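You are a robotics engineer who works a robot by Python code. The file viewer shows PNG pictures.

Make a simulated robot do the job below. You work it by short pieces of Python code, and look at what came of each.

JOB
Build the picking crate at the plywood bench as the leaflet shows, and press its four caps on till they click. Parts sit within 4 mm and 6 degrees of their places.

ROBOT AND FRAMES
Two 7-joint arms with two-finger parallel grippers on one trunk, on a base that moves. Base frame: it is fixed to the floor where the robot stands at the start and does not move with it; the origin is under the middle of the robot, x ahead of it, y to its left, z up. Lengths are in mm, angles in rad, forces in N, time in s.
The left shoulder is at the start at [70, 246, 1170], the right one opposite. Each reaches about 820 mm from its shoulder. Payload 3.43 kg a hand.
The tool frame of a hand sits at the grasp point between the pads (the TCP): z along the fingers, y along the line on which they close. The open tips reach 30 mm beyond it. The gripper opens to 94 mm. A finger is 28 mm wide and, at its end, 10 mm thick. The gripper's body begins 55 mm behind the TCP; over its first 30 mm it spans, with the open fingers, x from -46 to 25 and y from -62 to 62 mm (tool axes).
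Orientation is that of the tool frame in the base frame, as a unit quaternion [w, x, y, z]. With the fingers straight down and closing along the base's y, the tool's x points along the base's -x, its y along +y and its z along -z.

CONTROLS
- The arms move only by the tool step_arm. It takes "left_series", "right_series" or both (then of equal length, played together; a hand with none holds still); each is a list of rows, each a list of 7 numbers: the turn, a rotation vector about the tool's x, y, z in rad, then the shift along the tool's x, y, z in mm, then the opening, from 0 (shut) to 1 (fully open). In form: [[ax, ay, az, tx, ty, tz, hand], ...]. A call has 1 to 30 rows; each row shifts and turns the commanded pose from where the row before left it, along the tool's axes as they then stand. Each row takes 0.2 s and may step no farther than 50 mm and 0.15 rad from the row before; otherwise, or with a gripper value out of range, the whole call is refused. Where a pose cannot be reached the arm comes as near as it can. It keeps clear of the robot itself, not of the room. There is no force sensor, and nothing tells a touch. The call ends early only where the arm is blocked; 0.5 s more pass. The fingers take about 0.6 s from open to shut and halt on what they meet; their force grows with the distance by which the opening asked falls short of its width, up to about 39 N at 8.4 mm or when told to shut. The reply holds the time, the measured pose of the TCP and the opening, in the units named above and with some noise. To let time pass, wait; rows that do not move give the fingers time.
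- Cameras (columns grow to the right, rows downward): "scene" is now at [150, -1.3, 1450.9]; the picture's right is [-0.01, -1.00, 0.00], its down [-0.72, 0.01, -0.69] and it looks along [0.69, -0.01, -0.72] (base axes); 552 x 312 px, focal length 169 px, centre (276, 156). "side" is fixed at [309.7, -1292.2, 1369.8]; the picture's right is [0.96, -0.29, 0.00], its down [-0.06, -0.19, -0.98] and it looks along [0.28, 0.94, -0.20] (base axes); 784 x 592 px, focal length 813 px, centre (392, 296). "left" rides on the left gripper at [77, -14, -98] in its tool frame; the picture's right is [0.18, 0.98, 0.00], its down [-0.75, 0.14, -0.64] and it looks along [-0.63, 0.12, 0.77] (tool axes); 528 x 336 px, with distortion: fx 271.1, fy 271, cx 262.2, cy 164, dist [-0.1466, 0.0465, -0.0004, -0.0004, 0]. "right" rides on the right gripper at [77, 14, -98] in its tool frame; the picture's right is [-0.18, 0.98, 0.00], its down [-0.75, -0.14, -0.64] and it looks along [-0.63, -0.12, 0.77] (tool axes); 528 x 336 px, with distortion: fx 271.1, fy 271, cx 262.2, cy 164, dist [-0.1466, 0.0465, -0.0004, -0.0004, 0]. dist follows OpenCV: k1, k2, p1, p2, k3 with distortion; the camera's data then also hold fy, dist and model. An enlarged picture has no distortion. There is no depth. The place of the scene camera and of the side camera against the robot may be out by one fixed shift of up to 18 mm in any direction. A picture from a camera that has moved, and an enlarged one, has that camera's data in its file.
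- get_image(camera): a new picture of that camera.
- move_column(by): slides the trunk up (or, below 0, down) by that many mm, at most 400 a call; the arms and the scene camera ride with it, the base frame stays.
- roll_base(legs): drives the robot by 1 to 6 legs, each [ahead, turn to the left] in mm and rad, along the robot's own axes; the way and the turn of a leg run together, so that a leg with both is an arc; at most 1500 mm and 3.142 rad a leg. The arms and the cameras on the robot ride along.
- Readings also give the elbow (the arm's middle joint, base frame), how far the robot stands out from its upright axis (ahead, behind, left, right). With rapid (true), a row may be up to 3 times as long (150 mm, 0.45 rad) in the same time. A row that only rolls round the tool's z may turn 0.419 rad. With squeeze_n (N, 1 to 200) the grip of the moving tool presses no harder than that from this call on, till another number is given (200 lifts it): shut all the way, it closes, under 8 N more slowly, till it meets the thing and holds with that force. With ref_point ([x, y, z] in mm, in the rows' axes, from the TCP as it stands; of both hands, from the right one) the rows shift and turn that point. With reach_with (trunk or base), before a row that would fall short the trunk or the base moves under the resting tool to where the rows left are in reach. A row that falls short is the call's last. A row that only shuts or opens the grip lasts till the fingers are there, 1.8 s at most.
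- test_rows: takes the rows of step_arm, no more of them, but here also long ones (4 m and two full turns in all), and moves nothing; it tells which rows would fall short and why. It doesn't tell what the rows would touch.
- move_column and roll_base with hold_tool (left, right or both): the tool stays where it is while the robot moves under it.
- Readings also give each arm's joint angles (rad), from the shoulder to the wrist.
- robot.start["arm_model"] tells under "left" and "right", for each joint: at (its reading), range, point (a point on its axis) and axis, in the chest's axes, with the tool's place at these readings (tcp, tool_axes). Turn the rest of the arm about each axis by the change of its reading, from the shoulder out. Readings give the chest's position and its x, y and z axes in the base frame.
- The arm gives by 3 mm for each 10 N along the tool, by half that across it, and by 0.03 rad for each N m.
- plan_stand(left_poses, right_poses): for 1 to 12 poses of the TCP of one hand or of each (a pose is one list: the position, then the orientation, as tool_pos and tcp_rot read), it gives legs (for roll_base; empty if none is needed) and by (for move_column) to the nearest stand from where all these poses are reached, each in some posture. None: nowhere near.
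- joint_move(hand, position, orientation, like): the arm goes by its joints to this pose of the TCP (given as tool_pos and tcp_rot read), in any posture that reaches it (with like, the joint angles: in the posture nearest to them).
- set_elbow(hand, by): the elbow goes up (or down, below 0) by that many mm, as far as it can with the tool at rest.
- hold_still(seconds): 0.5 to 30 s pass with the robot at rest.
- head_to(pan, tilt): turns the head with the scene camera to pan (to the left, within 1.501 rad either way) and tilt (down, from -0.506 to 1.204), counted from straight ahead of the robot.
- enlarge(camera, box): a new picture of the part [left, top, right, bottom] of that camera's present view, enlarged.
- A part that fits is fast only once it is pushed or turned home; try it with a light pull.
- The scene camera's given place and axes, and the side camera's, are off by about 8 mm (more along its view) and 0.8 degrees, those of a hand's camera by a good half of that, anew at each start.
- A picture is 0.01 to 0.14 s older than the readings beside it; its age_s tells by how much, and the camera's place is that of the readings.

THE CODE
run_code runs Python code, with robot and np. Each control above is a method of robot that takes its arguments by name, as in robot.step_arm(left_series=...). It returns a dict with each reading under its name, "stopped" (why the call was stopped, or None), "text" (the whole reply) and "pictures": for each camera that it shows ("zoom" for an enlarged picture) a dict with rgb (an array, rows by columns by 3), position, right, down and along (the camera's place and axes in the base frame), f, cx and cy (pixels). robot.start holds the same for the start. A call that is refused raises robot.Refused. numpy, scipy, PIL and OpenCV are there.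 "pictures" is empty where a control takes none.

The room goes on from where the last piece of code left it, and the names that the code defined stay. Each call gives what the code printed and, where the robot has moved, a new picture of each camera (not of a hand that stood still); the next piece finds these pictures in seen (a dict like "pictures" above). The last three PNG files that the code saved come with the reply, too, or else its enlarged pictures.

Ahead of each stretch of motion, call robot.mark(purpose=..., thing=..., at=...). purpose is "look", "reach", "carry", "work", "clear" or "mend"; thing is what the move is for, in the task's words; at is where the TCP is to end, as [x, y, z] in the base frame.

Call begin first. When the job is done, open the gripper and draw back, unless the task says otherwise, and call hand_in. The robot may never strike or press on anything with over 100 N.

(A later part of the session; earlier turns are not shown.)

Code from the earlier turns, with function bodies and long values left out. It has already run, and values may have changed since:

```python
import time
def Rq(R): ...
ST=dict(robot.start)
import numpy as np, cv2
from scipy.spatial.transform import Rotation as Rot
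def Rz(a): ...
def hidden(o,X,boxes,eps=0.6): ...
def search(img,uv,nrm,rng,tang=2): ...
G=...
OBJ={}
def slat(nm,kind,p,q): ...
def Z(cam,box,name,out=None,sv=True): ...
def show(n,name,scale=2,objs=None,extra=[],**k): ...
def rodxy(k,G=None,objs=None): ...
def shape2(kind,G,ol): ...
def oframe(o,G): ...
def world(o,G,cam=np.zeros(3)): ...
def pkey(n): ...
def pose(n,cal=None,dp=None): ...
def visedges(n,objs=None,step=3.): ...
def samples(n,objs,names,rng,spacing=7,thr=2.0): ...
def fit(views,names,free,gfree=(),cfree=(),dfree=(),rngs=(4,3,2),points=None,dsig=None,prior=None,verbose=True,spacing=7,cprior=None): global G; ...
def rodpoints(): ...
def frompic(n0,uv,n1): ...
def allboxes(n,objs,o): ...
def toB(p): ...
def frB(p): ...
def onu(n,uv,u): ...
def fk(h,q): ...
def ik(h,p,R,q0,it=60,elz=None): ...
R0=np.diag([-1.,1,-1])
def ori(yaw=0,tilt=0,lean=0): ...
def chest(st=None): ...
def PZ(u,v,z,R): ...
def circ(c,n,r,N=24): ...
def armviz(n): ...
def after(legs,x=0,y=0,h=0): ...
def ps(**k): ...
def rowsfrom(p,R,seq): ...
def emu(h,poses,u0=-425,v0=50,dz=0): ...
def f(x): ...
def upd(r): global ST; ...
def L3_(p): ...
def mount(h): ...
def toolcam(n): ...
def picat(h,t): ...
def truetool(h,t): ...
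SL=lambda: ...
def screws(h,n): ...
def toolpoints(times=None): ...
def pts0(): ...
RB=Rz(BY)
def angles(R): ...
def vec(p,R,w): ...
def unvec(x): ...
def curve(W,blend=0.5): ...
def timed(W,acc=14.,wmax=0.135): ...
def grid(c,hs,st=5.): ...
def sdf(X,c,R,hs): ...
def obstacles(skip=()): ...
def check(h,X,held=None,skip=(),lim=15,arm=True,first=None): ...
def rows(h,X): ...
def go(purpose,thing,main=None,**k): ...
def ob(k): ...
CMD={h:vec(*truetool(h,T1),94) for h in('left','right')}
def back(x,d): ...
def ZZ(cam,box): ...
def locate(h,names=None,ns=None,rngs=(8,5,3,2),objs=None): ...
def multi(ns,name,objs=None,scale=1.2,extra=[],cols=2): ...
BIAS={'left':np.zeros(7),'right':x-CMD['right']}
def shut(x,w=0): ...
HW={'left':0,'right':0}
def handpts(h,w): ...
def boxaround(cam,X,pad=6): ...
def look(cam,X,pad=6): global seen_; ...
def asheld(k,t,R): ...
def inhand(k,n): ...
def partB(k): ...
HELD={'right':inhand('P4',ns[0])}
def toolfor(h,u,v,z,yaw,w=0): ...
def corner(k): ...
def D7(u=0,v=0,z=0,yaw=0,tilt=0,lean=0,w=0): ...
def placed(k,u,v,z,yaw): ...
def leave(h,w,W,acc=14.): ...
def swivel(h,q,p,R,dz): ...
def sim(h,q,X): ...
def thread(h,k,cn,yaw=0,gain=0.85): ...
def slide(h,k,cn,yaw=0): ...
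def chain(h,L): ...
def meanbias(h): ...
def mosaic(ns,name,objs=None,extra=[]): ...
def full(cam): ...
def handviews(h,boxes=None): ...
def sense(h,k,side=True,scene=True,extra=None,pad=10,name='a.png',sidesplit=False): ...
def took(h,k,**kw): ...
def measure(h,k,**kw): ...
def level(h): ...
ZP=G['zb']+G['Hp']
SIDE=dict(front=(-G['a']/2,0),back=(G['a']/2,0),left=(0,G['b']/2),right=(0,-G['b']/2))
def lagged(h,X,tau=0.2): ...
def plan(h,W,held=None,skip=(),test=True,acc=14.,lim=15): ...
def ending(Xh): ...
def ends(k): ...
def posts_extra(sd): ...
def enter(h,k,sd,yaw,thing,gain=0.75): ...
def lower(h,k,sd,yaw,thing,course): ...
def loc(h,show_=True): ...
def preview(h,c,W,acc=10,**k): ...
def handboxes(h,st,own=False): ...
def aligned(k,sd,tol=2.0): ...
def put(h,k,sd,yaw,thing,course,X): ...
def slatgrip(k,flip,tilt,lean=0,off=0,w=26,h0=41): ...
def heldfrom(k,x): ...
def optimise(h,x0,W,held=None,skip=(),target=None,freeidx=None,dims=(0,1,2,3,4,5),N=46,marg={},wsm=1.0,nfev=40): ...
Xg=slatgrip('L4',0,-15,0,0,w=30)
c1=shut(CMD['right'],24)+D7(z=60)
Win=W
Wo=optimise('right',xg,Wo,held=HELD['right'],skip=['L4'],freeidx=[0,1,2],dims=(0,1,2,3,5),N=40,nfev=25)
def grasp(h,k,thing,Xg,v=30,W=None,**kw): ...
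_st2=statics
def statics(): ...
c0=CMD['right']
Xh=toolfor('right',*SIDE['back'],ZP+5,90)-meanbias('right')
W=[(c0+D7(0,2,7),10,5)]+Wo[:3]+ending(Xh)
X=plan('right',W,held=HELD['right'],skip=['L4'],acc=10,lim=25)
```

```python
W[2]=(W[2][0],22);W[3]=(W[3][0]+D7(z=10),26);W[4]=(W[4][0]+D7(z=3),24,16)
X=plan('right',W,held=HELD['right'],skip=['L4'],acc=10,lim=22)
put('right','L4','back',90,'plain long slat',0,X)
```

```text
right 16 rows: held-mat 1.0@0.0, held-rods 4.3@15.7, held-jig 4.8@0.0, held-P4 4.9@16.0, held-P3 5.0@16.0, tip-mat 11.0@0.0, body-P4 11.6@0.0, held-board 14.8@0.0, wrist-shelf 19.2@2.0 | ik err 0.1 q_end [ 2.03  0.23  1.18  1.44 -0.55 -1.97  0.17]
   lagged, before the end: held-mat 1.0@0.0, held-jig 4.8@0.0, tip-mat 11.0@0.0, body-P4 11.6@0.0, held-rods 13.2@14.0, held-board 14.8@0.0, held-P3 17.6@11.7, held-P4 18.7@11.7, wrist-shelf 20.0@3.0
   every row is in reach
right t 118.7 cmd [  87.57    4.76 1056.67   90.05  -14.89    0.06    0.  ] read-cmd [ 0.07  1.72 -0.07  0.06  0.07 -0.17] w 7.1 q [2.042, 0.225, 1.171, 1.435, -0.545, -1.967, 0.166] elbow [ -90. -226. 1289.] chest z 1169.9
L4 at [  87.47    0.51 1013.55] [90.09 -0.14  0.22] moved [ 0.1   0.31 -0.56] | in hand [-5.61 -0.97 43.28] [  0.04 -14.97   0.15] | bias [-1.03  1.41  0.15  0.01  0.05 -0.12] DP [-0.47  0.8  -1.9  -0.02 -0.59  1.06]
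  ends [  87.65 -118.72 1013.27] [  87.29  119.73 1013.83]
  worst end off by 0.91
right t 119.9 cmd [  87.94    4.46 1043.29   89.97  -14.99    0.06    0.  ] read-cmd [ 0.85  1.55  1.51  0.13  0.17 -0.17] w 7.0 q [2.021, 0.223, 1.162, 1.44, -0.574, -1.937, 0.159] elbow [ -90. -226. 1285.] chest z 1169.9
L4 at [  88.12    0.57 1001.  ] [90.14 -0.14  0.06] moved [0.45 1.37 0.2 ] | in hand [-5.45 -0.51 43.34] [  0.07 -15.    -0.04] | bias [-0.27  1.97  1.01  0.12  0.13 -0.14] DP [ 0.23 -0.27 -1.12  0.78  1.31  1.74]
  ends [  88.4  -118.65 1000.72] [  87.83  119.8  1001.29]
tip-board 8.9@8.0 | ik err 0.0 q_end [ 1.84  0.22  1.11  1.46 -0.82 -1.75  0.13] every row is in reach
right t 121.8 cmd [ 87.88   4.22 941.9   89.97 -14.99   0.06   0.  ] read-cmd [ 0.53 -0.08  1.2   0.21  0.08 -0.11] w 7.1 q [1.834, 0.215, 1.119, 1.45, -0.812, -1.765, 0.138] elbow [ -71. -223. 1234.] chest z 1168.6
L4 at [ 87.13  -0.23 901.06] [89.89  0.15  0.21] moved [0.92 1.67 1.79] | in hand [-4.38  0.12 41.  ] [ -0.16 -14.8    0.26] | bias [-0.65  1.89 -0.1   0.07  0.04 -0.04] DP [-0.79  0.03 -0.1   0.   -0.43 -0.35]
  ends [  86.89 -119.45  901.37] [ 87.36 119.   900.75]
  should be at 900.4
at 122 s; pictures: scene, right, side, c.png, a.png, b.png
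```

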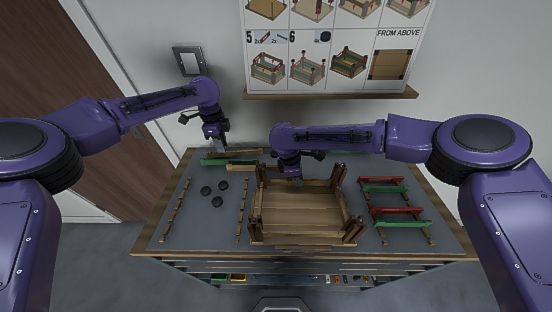

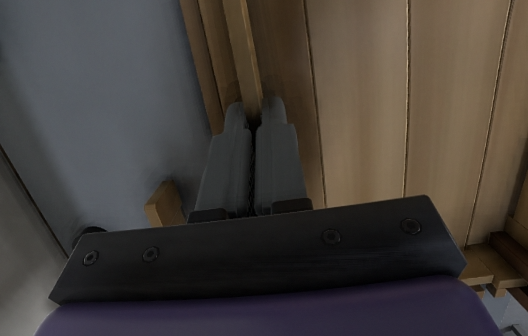

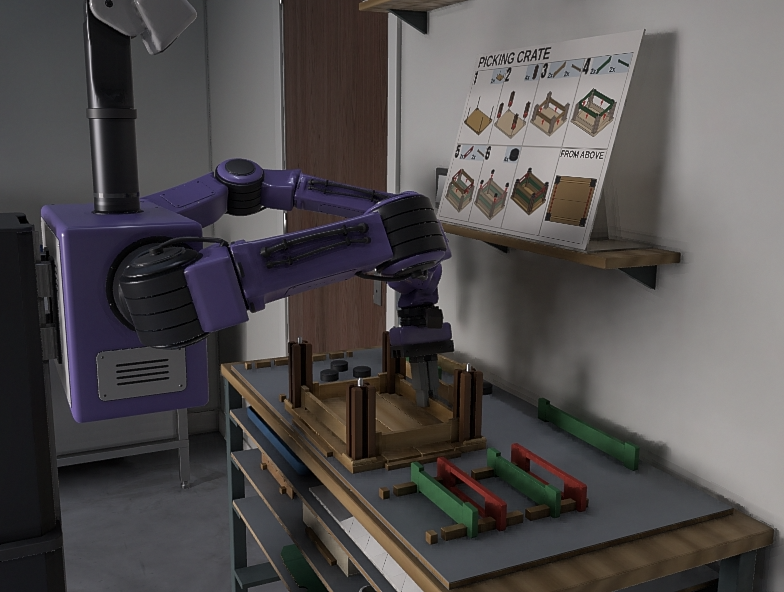

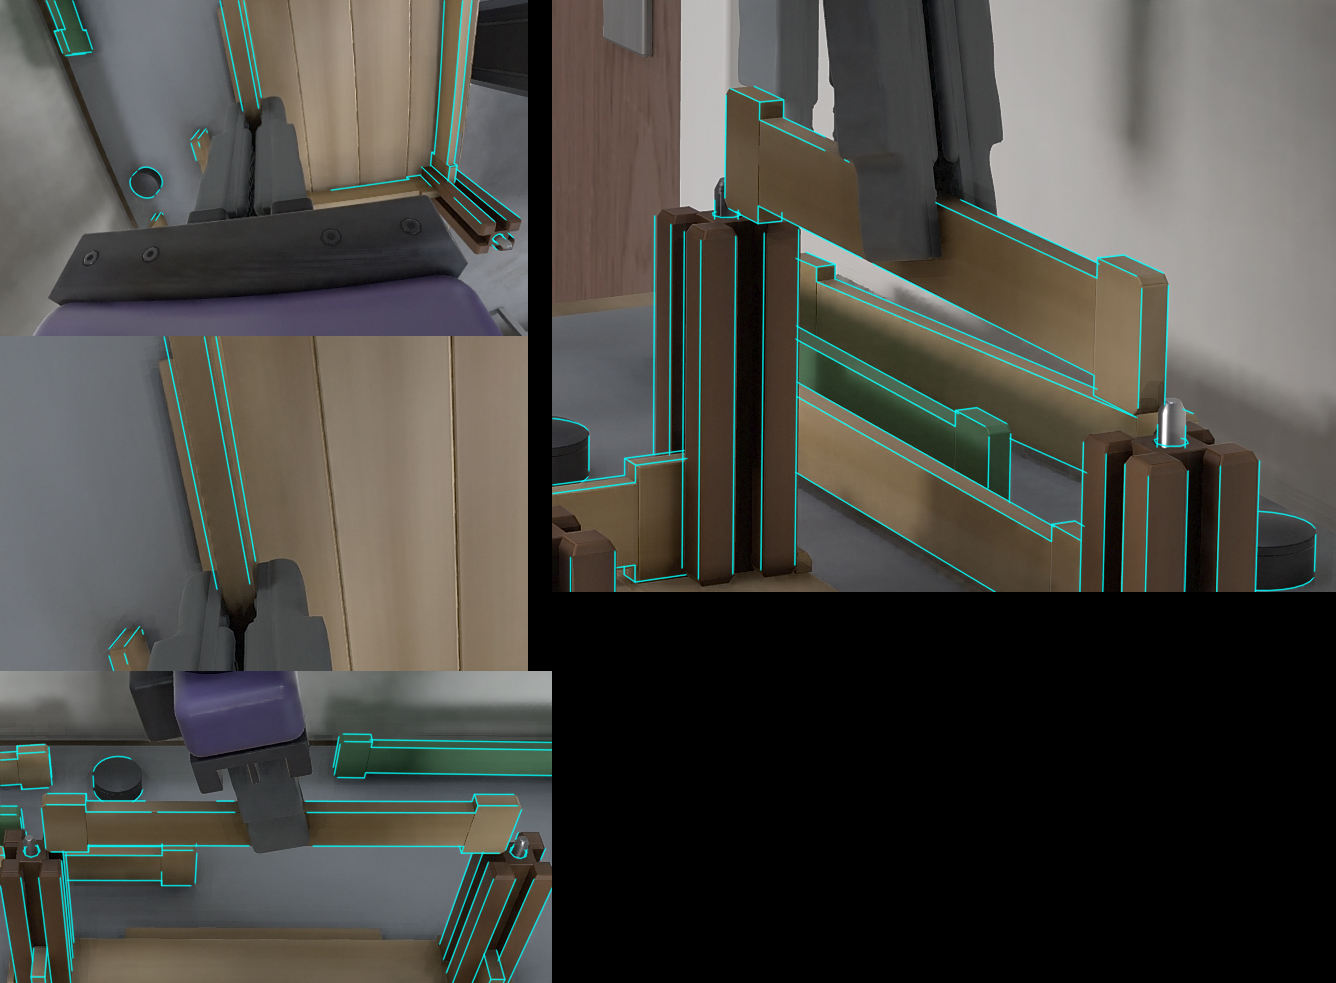

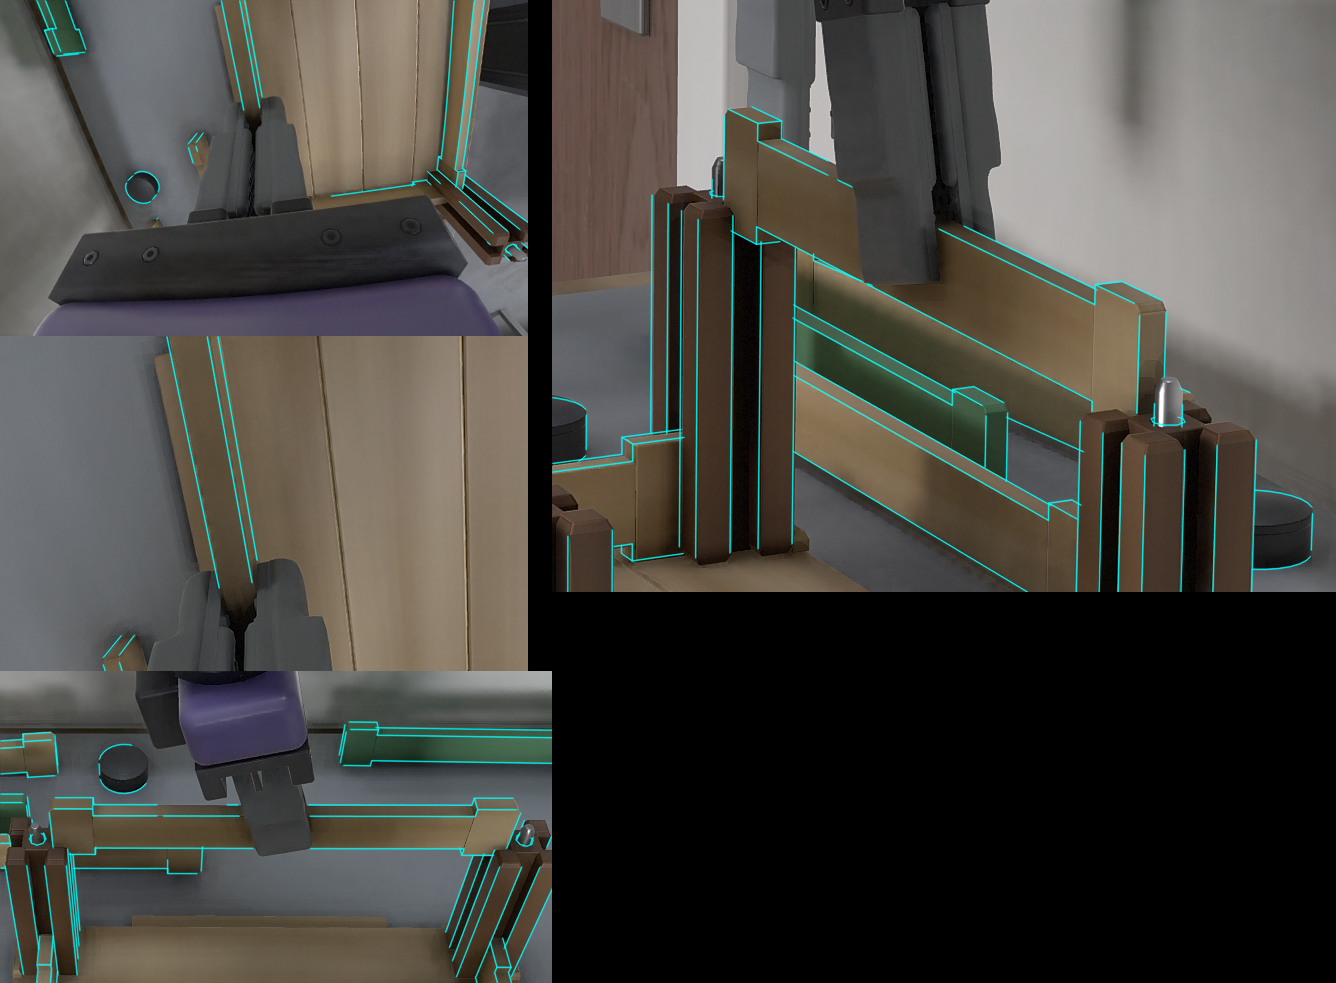

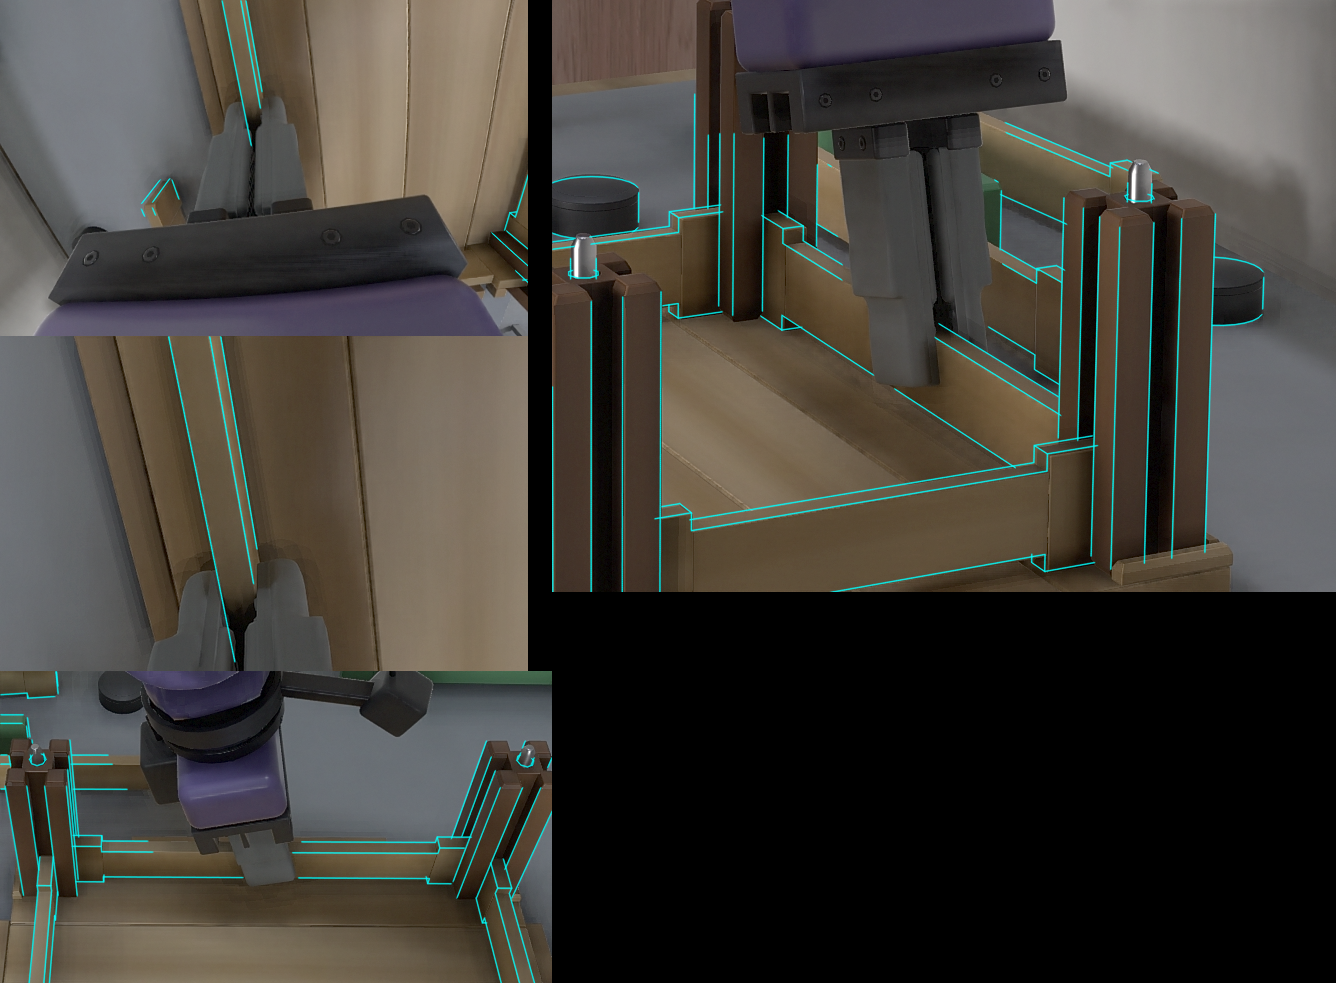

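```python
placed('L4',*SIDE['back'],G['zb'],90);HW['right']=0
def slatgrip(k,flip,tilt,lean=0,off=0,w=26,h0=41):
    u,v,yw=ob(k);d=np.array([np.cos(np.radians(yw)),np.sin(np.radians(yw))]);x=D7(u+off*d[0],v+off*d[1],0,yw-180*flip,0,lean,w)
    # lean about the slat's foot line first, then tilt in the leaning plane
    Rl=unvec(x)[1];R=Rl@Rot.from_rotvec([0,-np.radians(tilt),0]).as_matrix()
    hz=h0+(14*abs(np.sin(np.radians(tilt)))-6*(1-np.cos(np.radians(tilt))))*0.8
    p=frB([x[0],x[1],G['zt']+4*abs(np.sin(np.radians(lean)))])-Rl[:,2]*22;p=p-R[:,2]*(hz-22)/np.cos(np.radians(tilt))
    return vec(p,R,w),(OBJ[k]['kind'],(p-Rl[:,2]*0-p+(frB([x[0],x[1],G['zt']+4*abs(np.sin(np.radians(lean)))])-p))@R,R.T@Rl@(R0.T@Rz(np.pi*flip)))
for tilt,lean in((-15,8),(-15,10),(-22,10),(-22,12),(-28,10)):
    x,hd=slatgrip('G2',0,tilt,lean,w=30);HELD['right']=hd;xp=toolfor('right',*SIDE['back'],G['zb']+G['He'],90,26)
    print(tilt,lean,x,hd[1],'\n   grasp',check('right',np.array([x]),lim=40,first=x),'\n   place',xp,check('right',np.array([xp]),skip=['G2'],lim=25,first=xp))
```

```text
-15 8 [ 257.18 -182.57  931.9    86.71  -14.85    8.28   30.  ] [-5.69 -0.   43.75] 
   grasp tip-G2 7.0@0.0, tip-mat 8.1@0.0, body-wall 10.0@0.0, finger-G2 12.5@0.0, forearm-shelf 17.9@0.0, finger-wall 22.3@0.0, wrist-shelf 22.4@0.0, tip-wall 24.4@0.0, wrist-wall 29.4@0.0, flange-wall 32.0@0.0, forearm-leaflet 33.7@0.0, finger-mat 35.7@0.0, wrist-leaflet 37.4@0.0, forearm-wall 39.4@0.0 | ik err 0.0 q_end [ 1.65  0.35  1.18  0.87 -1.09 -1.63 -0.49] 
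   place [ 88.05   5.82 980.34  90.   -15.     0.    26.  ] tip-L4 18.8@0.0 | ik err 0.0 q_end [ 1.9   0.22  1.14  1.46 -0.73 -1.83  0.15]
-15 10 [ 255.68 -182.54  931.8    86.18  -14.77   10.35   30.  ] [-5.69  0.   43.75] 
   grasp tip-G2 5.9@0.0, tip-mat 7.3@0.0, finger-G2 12.3@0.0, body-wall 13.4@0.0, forearm-shelf 19.0@0.0, wrist-shelf 23.5@0.0, finger-wall 23.8@0.0, tip-wall 24.9@0.0, finger-mat 34.6@0.0, forearm-leaflet 35.3@0.0, wrist-wall 37.2@0.0, flange-wall 37.6@0.0, wrist-leaflet 38.5@0.0 | ik err 0.0 q_end [ 1.66  0.39  1.17  0.94 -1.13 -1.59 -0.46] 
   place [ 88.05   5.82 980.34  90.   -15.     0.    26.  ] tip-L4 18.8@0.0 | ik err 0.0 q_end [ 1.9   0.22  1.14  1.46 -0.73 -1.83  0.15]
-22 10 [ 255.55 -179.13  932.89   84.83  -21.65   10.77   30.  ] [-8.24 -0.   45.04] 
   grasp tip-G2 5.9@0.0, tip-mat 8.0@0.0, finger-G2 11.8@0.0, body-wall 12.6@0.0, forearm-shelf 23.0@0.0, finger-wall 23.7@0.0, tip-wall 25.1@0.0, wrist-shelf 29.6@0.0, finger-mat 33.9@0.0, wrist-wall 35.6@0.0, flange-wall 36.6@0.0, forearm-leaflet 39.1@0.0 | ik err 0.0 q_end [ 1.67  0.31  1.11  0.9  -1.14 -1.66 -0.38] 
   place [ 88.05   9.23 981.45  90.   -22.     0.    26.  ] tip-L4 19.4@0.0 | ik err 0.0 q_end [ 1.92  0.12  1.09  1.39 -0.66 -1.93  0.21]
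-22 12 [ 254.02 -179.1   932.73   84.04  -21.5    12.91   30.  ] [-8.24 -0.   45.04] 
   grasp tip-G2 5.0@0.0, tip-mat 7.2@0.0, finger-G2 11.7@0.0, body-wall 15.9@0.0, forearm-shelf 24.5@0.0, finger-wall 25.2@0.0, tip-wall 25.6@0.0, wrist-shelf 31.0@0.0, finger-mat 32.8@0.0 | ik err 0.0 q_end [ 1.69  0.34  1.11  0.96 -1.18 -1.63 -0.35] 
   place [ 88.05   9.23 981.45  90.   -22.     0.    26.  ] tip-L4 19.4@0.0 | ik err 0.0 q_end [ 1.92  0.12  1.09  1.39 -0.66 -1.93  0.21]
-28 10 [ 255.47 -175.76  933.73   83.57  -27.54   11.29   30.  ] [-10.33   0.    46.26] 
   grasp tip-G2 5.9@0.0, tip-mat 8.8@0.0, finger-G2 11.3@0.0, body-wall 11.7@0.0, finger-wall 23.5@0.0, tip-wall 25.2@0.0, forearm-shelf 27.7@0.0, finger-mat 33.4@0.0, wrist-wall 33.8@0.0, flange-wall 35.5@0.0, wrist-shelf 37.1@0.0 | ik err 0.0 q_end [ 1.67  0.23  1.06  0.84 -1.14 -1.73 -0.33] 
   place [ 88.05  12.6  982.3   90.   -28.     0.    26.  ] tip-L4 20.1@0.0 | ik err 0.0 q_end [ 1.93  0.03  1.05  1.32 -0.6  -2.02  0.25]
at 122 s; pictures: none, as the robot has not moved
```

```python
Xg,hd=slatgrip('G2',0,-22,10,w=32)
c=shut(CMD['right'],24);c1=c+D7(z=42)
W=[(D7(150,-20,985,86,-22,10,28),40),(D7(215,-100,962,80,-24,26,32),30),(D7(247,-150,955,80,-24,24,32),16),(Xg,10)]
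t0=time.time();Win=optimise('right',c1,W,target='G2',marg=dict(shelf=28,leaflet=28),nfev=30);print(time.time()-t0)
X=preview('right',c1,Win,lim=28)
```

```text
wp [154. -50. 970.  90. -23.  12.  28.] [40]
   wp [ 216. -103.  959.   90.  -30.   22.   32.] [30]
   wp [ 254. -150.  955.   88.  -30.   23.   32.] [16]
   wp [ 256. -179.  933.   85.  -22.   11.   32.] [10]
50.25760746002197
18 tip-G2 6.9@18.0, tip-mat 7.8@18.0, finger-G2 12.3@18.0, body-wall 12.6@18.0, tip-L4 12.7@2.7, forearm-shelf 22.4@16.0, finger-wall 22.7@18.0, tip-wall 23.7@15.0, wrist-shelf 27.8@10.3 | ik err 0.1 q_end [ 1.67  0.31  1.11  0.9  -1.14 -1.66 -0.38]
[[   1.91    0.23    1.14    1.46   -0.74   -1.83    0.15    0.04  -76.11 -227.54 1252.84   92.07    0.8   983.05   89.97]
 [   1.9     0.24    1.11    1.44   -0.87   -1.82    0.11    0.    -75.52 -231.73 1248.94  121.37  -23.23  977.11   89.93]
 [   1.87    0.27    1.06    1.39   -1.1    -1.76    0.02    0.    -73.83 -239.34 1238.32  170.29  -63.91  967.54   89.8 ]
 [   1.83    0.29    1.03    1.32   -1.28   -1.69   -0.07    0.    -72.44 -246.43 1226.61  210.16  -99.52  960.59   89.45]
 [   1.8     0.31    1.03    1.25   -1.36   -1.63   -0.16    0.    -71.99 -252.51 1217.78  235.26 -127.04  957.07   88.85]
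 [   1.76    0.32    1.04    1.15   -1.33   -1.61   -0.24    0.    -71.1  -255.43 1208.08  248.47 -149.03  950.92   87.71]
 [   1.73    0.32    1.06    1.06   -1.27   -1.62   -0.29    0.    -69.98 -254.98 1199.98  252.73 -161.52  944.61   86.67]
 [   1.71    0.32    1.09    0.99   -1.21   -1.64   -0.33    0.    -68.92 -253.28 1192.92  254.57 -170.28  939.16   85.8 ]
 [   1.68    0.31    1.11    0.92   -1.15   -1.66   -0.37    0.    -67.89 -250.67 1186.24  255.42 -177.33  934.23   85.03]]
at 122 s; pictures: none, as the robot has not moved
```

```python
X=leave('right',24,[(c1,30)])
r=go('clear','plain long slat',right=X)
BIAS['right']=meanbias('right')+D7(u=0.6)
X=plan('right',Win,acc=10,lim=24)
```

```text
right 5 rows: tip-L4 8.0@0.0, tip-board 8.9@0.0, finger-L4 10.4@0.0, tip-jig 11.3@0.0 | ik err 0.0 q_end [ 1.91  0.23  1.14  1.47 -0.72 -1.83  0.15]
   every row is in reach
right t 123.5 cmd [ 87.88   4.22 983.9   89.97 -14.99   0.06  24.  ] read-cmd [-0.05  0.1   0.9   0.2  -0.01 -0.03] w 23.8 q [1.908, 0.23, 1.143, 1.466, -0.726, -1.836, 0.154] elbow [ -74. -226. 1252.] chest z 1169.1
right 18 rows: tip-G2 6.9@18.0, tip-mat 7.8@18.0, finger-G2 12.3@18.0, body-wall 12.6@18.0, tip-L4 12.7@2.7, forearm-shelf 22.5@16.0, finger-wall 22.7@18.0, tip-wall 23.7@15.0 | ik err 0.1 q_end [ 1.67  0.31  1.11  0.89 -1.14 -1.66 -0.39]
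   lagged, before the end: tip-G2 7.1@12.3, tip-L4 13.0@3.7, tip-mat 13.1@16.0, finger-G2 18.1@16.0, body-wall 18.2@16.0, tip-wall 23.8@16.0
   every row is in reach
at 124 s; pictures: scene, right, side
```

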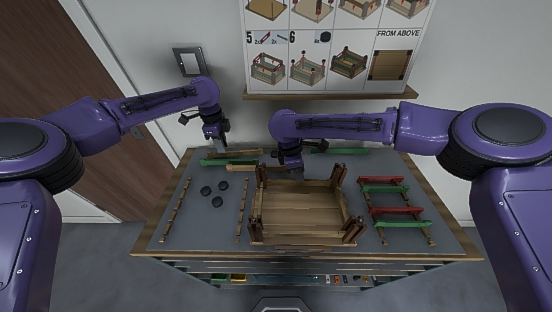

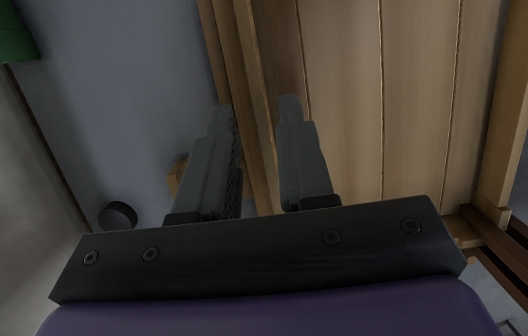

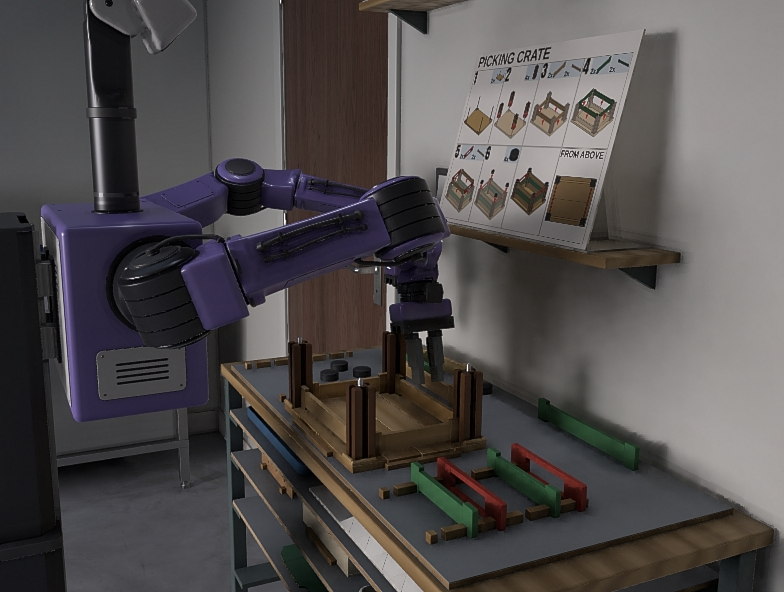

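```python
X=timed([(CMD['right'],46)]+Win[:-1]+[(Xg-BIAS['right'],10)],acc=10);X=np.vstack([X,shut(X[-1],26),shut(X[-1],17),shut(X[-1],10),shut(X[-1])])
go('reach','green long slat',right=X);HW['right']=ST['right_gripper_width'];HELD['right']=hd
vs=measure('right','G2')
```

```text
right t 129.4 cmd [ 254.67 -180.31  932.8    84.82  -21.62   10.83    0.  ] read-cmd [-1.39  1.82 -1.2  -0.11 -0.03  0.07] w 6.6 q [1.688, 0.309, 1.08, 0.909, -1.122, -1.646, -0.382] elbow [ -68. -246. 1186.] chest z 1167.5
G2 at [ 259.79 -190.72  889.85] [ 88.66   0.13 -10.11] moved [-2.54  1.62  2.06] | in hand [-5.73 -0.16 43.67] [  0.01 -21.91   0.  ] | bias [-2.26  0.84 -1.02 -0.21 -0.06  0.07] DP [-0.55  0.1   0.01 -0.07 -0.38 -0.18]
at 129 s; pictures: scene, right, side, a.png
```

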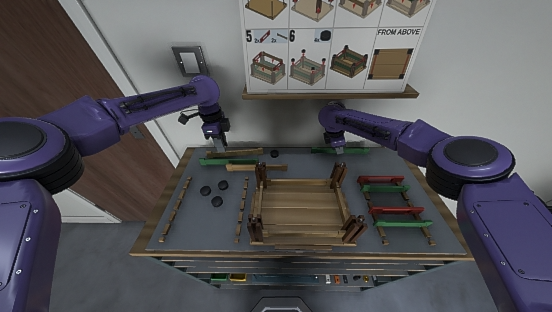

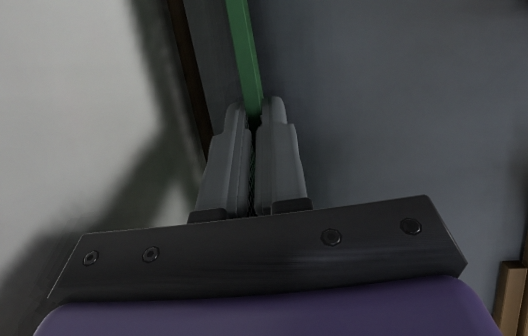

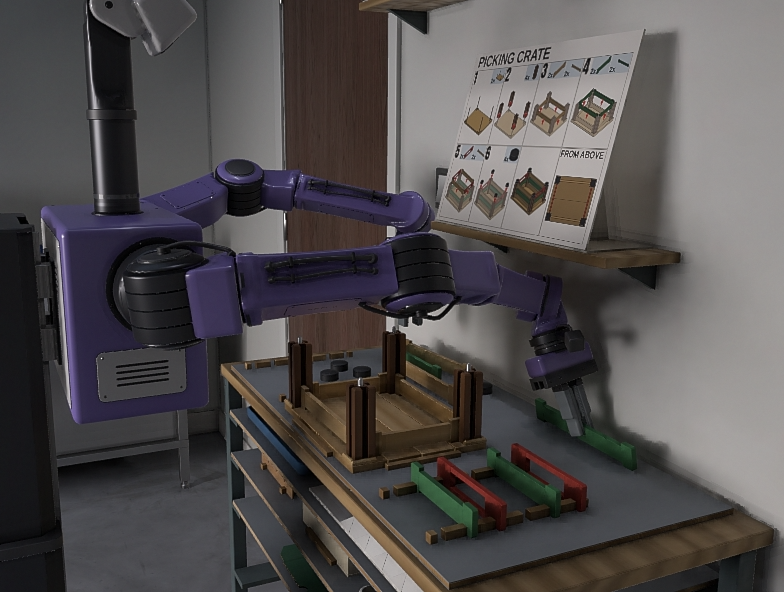

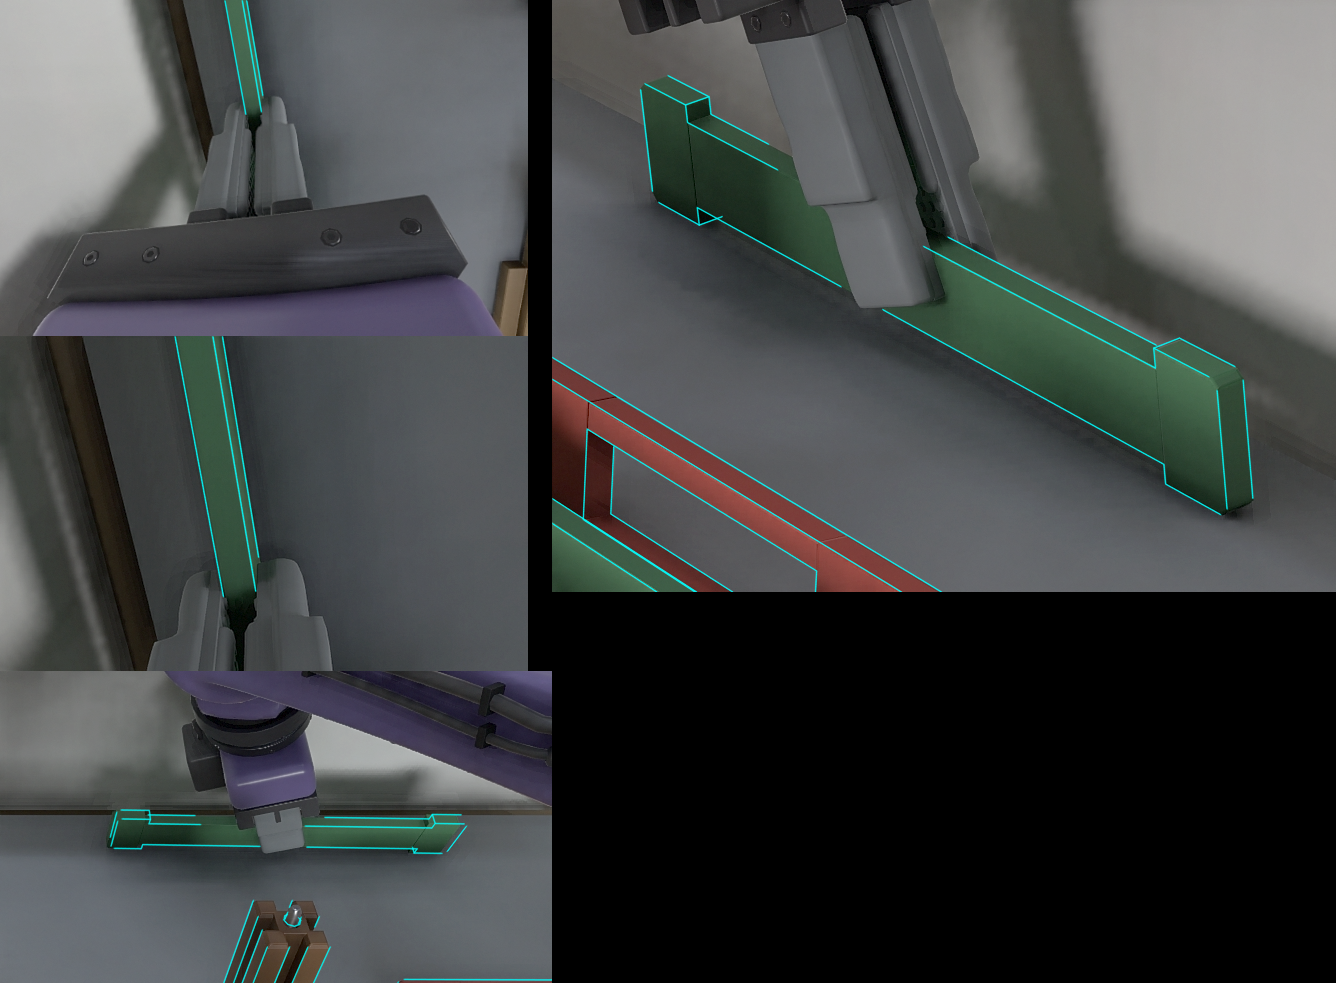

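```python
level('right');c0=CMD['right']
Xh=toolfor('right',*SIDE['back'],ZP+5,90)-meanbias('right');print(Xh)
Wo=[(c0+D7(-8,4,9,-1,0,3),12),(D7(200,-100,965,81,-21,20),25),(D7(150,-25,1010,83,-21,16),28),(D7(125,0,1075,87,-22,7),28)]+ending(Xh);Wo[-2]=(Wo[-2][0]+D7(z=3),24,16)
t0=time.time();Wo=optimise('right',c0,Wo,held=HELD['right'],skip=['G2'],freeidx=[0,1,2,3],dims=(0,1,2,3,5),N=40,nfev=25,marg=dict(shelf=28,leaflet=28,rods=17,P3=17,P4=17,L2=14));print(time.time()-t0)
X=plan('right',Wo,held=HELD['right'],skip=['G2'],acc=10,lim=25);print(X[:,:6])
```

```text
[  87.73    9.82 1056.8    90.    -21.88    0.06    0.  ]
   wp [ 248. -176.  946.   85.  -22.   24.    0.] [12]
   wp [ 213. -137.  951.   87.  -21.   27.    0.] [25]
   wp [ 168.  -85. 1000.   89.  -21.   20.    0.] [28]
   wp [ 125.  -32. 1054.   90.  -22.   10.    0.] [28]
   wp [  88.   10. 1087.   90.  -22.    0.    0.] [24, 16]
   wp [  88.   10. 1057.   90.  -22.    0.    0.] [8]
102.69091033935547
right 20 rows: held-mat 2.0@0.0, held-rods 4.2@19.7, held-P4 4.9@20.0, held-P3 5.0@20.0, tip-mat 9.9@0.0, body-wall 13.5@0.0, body-P4 16.3@9.0, forearm-shelf 22.2@1.3 | ik err 0.0 q_end [ 2.09  0.11  1.08  1.37 -0.46 -2.03  0.18]
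   lagged, before the end: held-mat 2.0@0.0, tip-mat 9.9@0.0, held-rods 13.2@18.0, body-wall 13.5@0.0, body-P4 17.3@10.0, held-P4 17.9@15.7, held-P3 23.3@16.3
   every row is in reach
[[ 254.15 -179.93  933.84   84.87  -21.62   11.8 ]
 [ 252.81 -178.88  936.09   84.98  -21.62   13.93]
 [ 250.93 -177.27  938.62   85.13  -21.61   16.29]
 [ 248.13 -174.69  941.46   85.33  -21.58   18.92]
 [ 243.4  -170.05  944.73   85.64  -21.52   21.89]
 [ 233.41 -159.56  948.28   86.23  -21.36   24.94]
 [ 217.4  -141.9   953.24   87.08  -21.13   25.91]
 [ 201.79 -124.15  964.31   87.82  -21.02   25.1 ]
 [ 187.   -106.97  979.26   88.44  -21.     23.15]
 [ 172.66  -90.05  995.45   88.98  -21.08   20.67]
 [ 158.63  -73.26 1012.06   89.42  -21.26   17.83]
 [ 144.92  -56.62 1029.05   89.76  -21.54   14.66]
 [ 131.37  -40.3  1045.22   90.    -21.79   11.32]
 [ 117.86  -24.41 1059.68   90.12  -21.93    7.91]
 [ 104.41   -9.03 1072.2    90.09  -21.93    4.43]
 [  94.36    2.33 1080.88   90.03  -21.9     1.79]
 [  88.76    8.66 1079.35   90.    -21.88    0.33]
 [  87.73    9.82 1070.03   90.    -21.88    0.06]
 [  87.73    9.82 1062.19   90.    -21.88    0.06]
 [  87.73    9.82 1056.8    90.    -21.88    0.06]]
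at 129 s; pictures: scene, side
```

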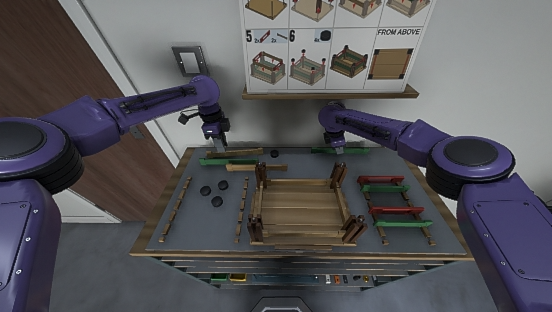

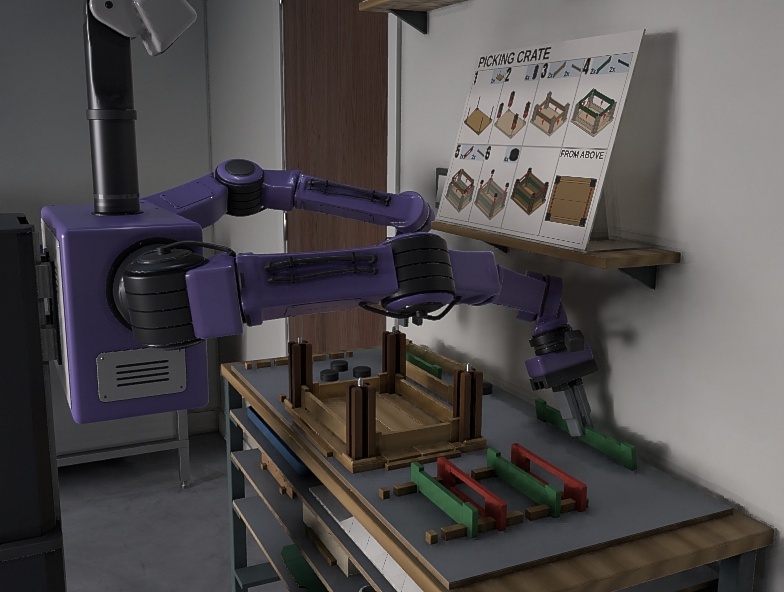

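```python
put('right','G2','back',90,'green long slat',1,X)
```

```text
right t 133.9 cmd [  87.73    9.82 1056.8    90.    -21.88    0.06    0.  ] read-cmd [ 1.95  1.62  0.1   0.04 -0.01 -0.19] w 6.5 q [2.07, 0.112, 1.096, 1.356, -0.473, -2.046, 0.195] elbow [ -88. -192. 1299.] chest z 1171.4
G2 at [  88.87    2.17 1013.06] [89.93 -0.12  0.03] moved [ 1.94 -0.02 -1.16] | in hand [-8.63 -0.32 44.16] [  0.04 -22.08  -0.19] | bias [ 0.99  0.87  0.44 -0.02 -0.08 -0.27] DP [-0.47 -0.06 -0.31  0.63  0.81 -0.19]
  ends [  88.73 -117.05 1012.81] [  89.01  121.4  1013.3 ]
  worst end off by 2.38
at 134 s; pictures: scene, right, side, c.png
```

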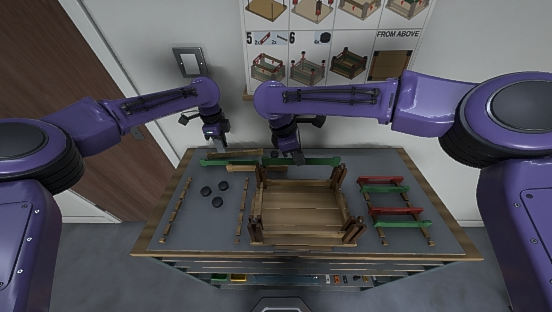

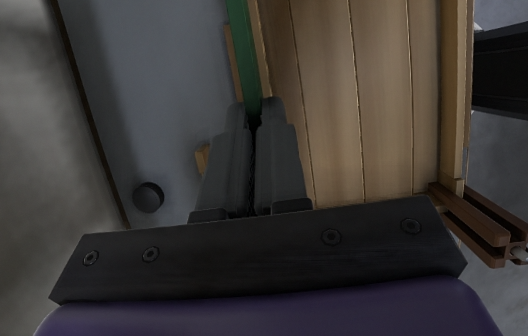

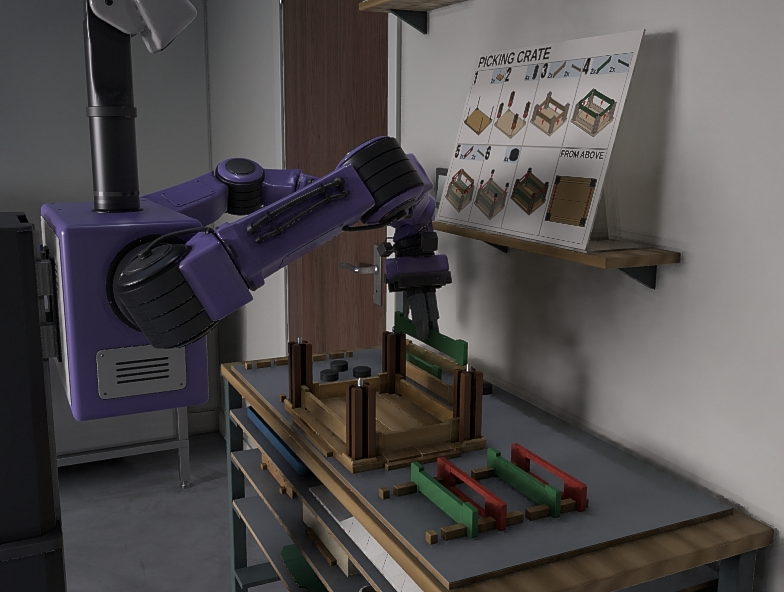

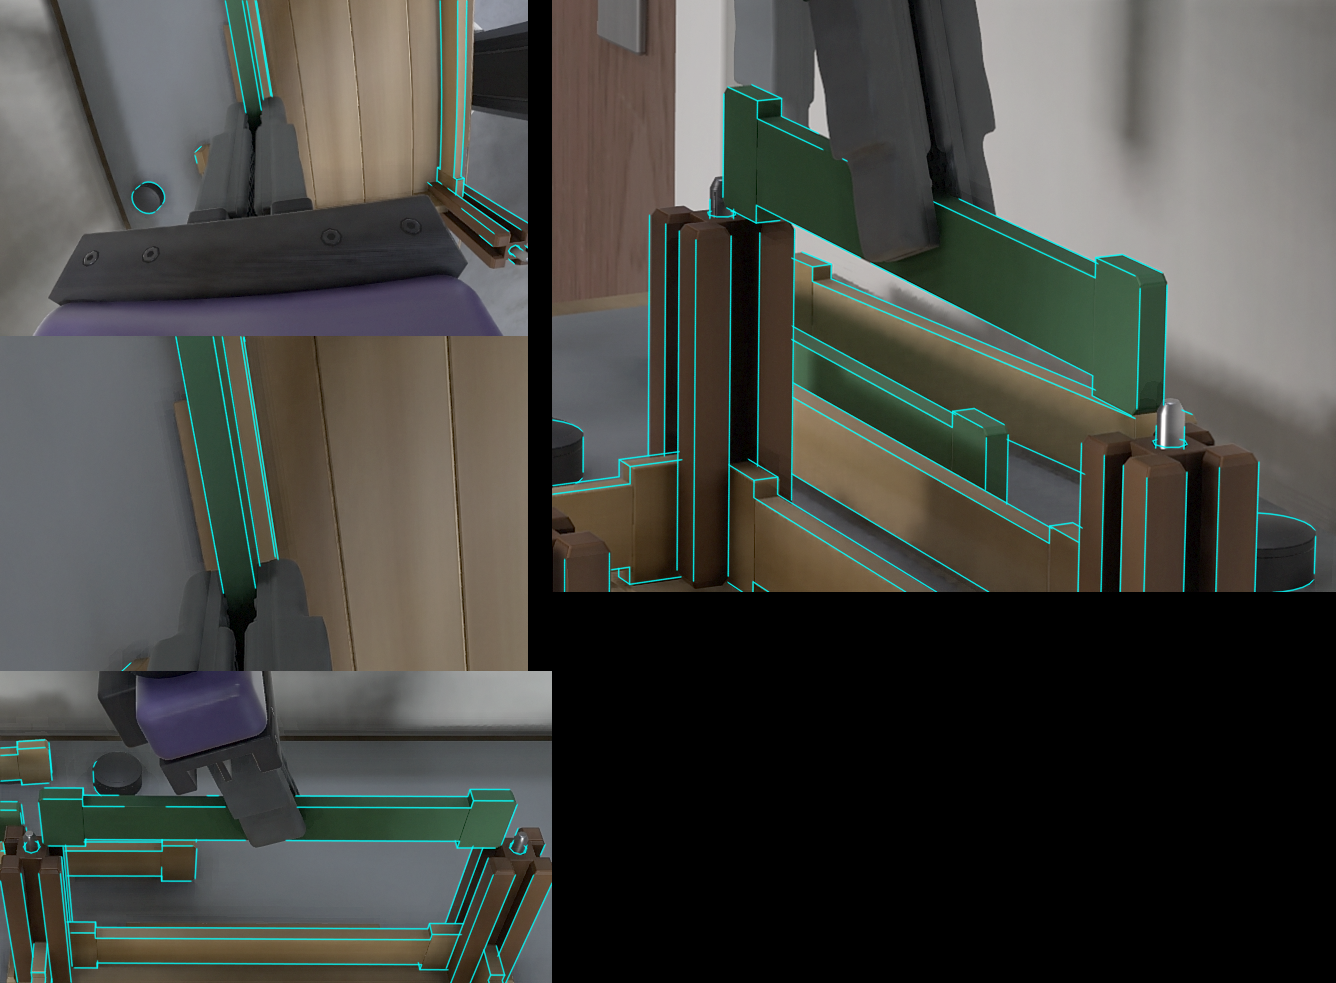

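```python
if enter('right','G2','back',90,'green long slat',0.9): lower('right','G2','back',90,'green long slat',1)
```

```text
right t 135.3 cmd [  86.89    7.94 1043.91   89.98  -21.99    0.06    0.  ] read-cmd [ 0.58  1.49 -0.81  0.05  0.09 -0.19] w 6.5 q [2.054, 0.119, 1.086, 1.377, -0.506, -2.011, 0.192] elbow [ -90. -196. 1298.] chest z 1171.4
G2 at [ 87.55   0.45 999.81] [89.98 -0.11 -0.13] moved [-0.35 -0.11  0.47] | in hand [-8.39 -0.73 43.9 ] [  0.1  -22.07  -0.39] | bias [ 0.11  1.14 -0.24 -0.01  0.03 -0.29] DP [-0.89  0.04 -1.34  0.12 -0.56 -0.23]
  ends [  87.51 -118.78  999.58] [  87.59  119.68 1000.03]
 | ik err 0.0 q_end [ 1.94  0.12  1.06  1.4  -0.66 -1.89  0.18] every row is in reach
right t 136.9 cmd [ 87.11   7.76 979.89  89.98 -21.99   0.06   0.  ] read-cmd [ 0.07  0.4  -0.09  0.05  0.09 -0.19] w 6.5 q [1.93, 0.115, 1.068, 1.388, -0.658, -1.906, 0.188] elbow [ -77. -193. 1258.] chest z 1171.1
G2 at [ 87.1   -0.02 937.1 ] [89.89 -0.06  0.52] moved [0.03 0.67 1.1 ] | in hand [-8.25 -0.02 43.92] [ -0.01 -22.03   0.38] | bias [ 0.09  1.    1.02 -0.03  0.01 -0.21] DP [-1.58 -0.75 -1.06  0.96 -0.37 -0.71]
  ends [  86.86 -119.25  936.98] [ 87.34 119.2  937.21]
  should be at 936.6
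at 137 s; pictures: scene, right, side, a.png, b.png
```

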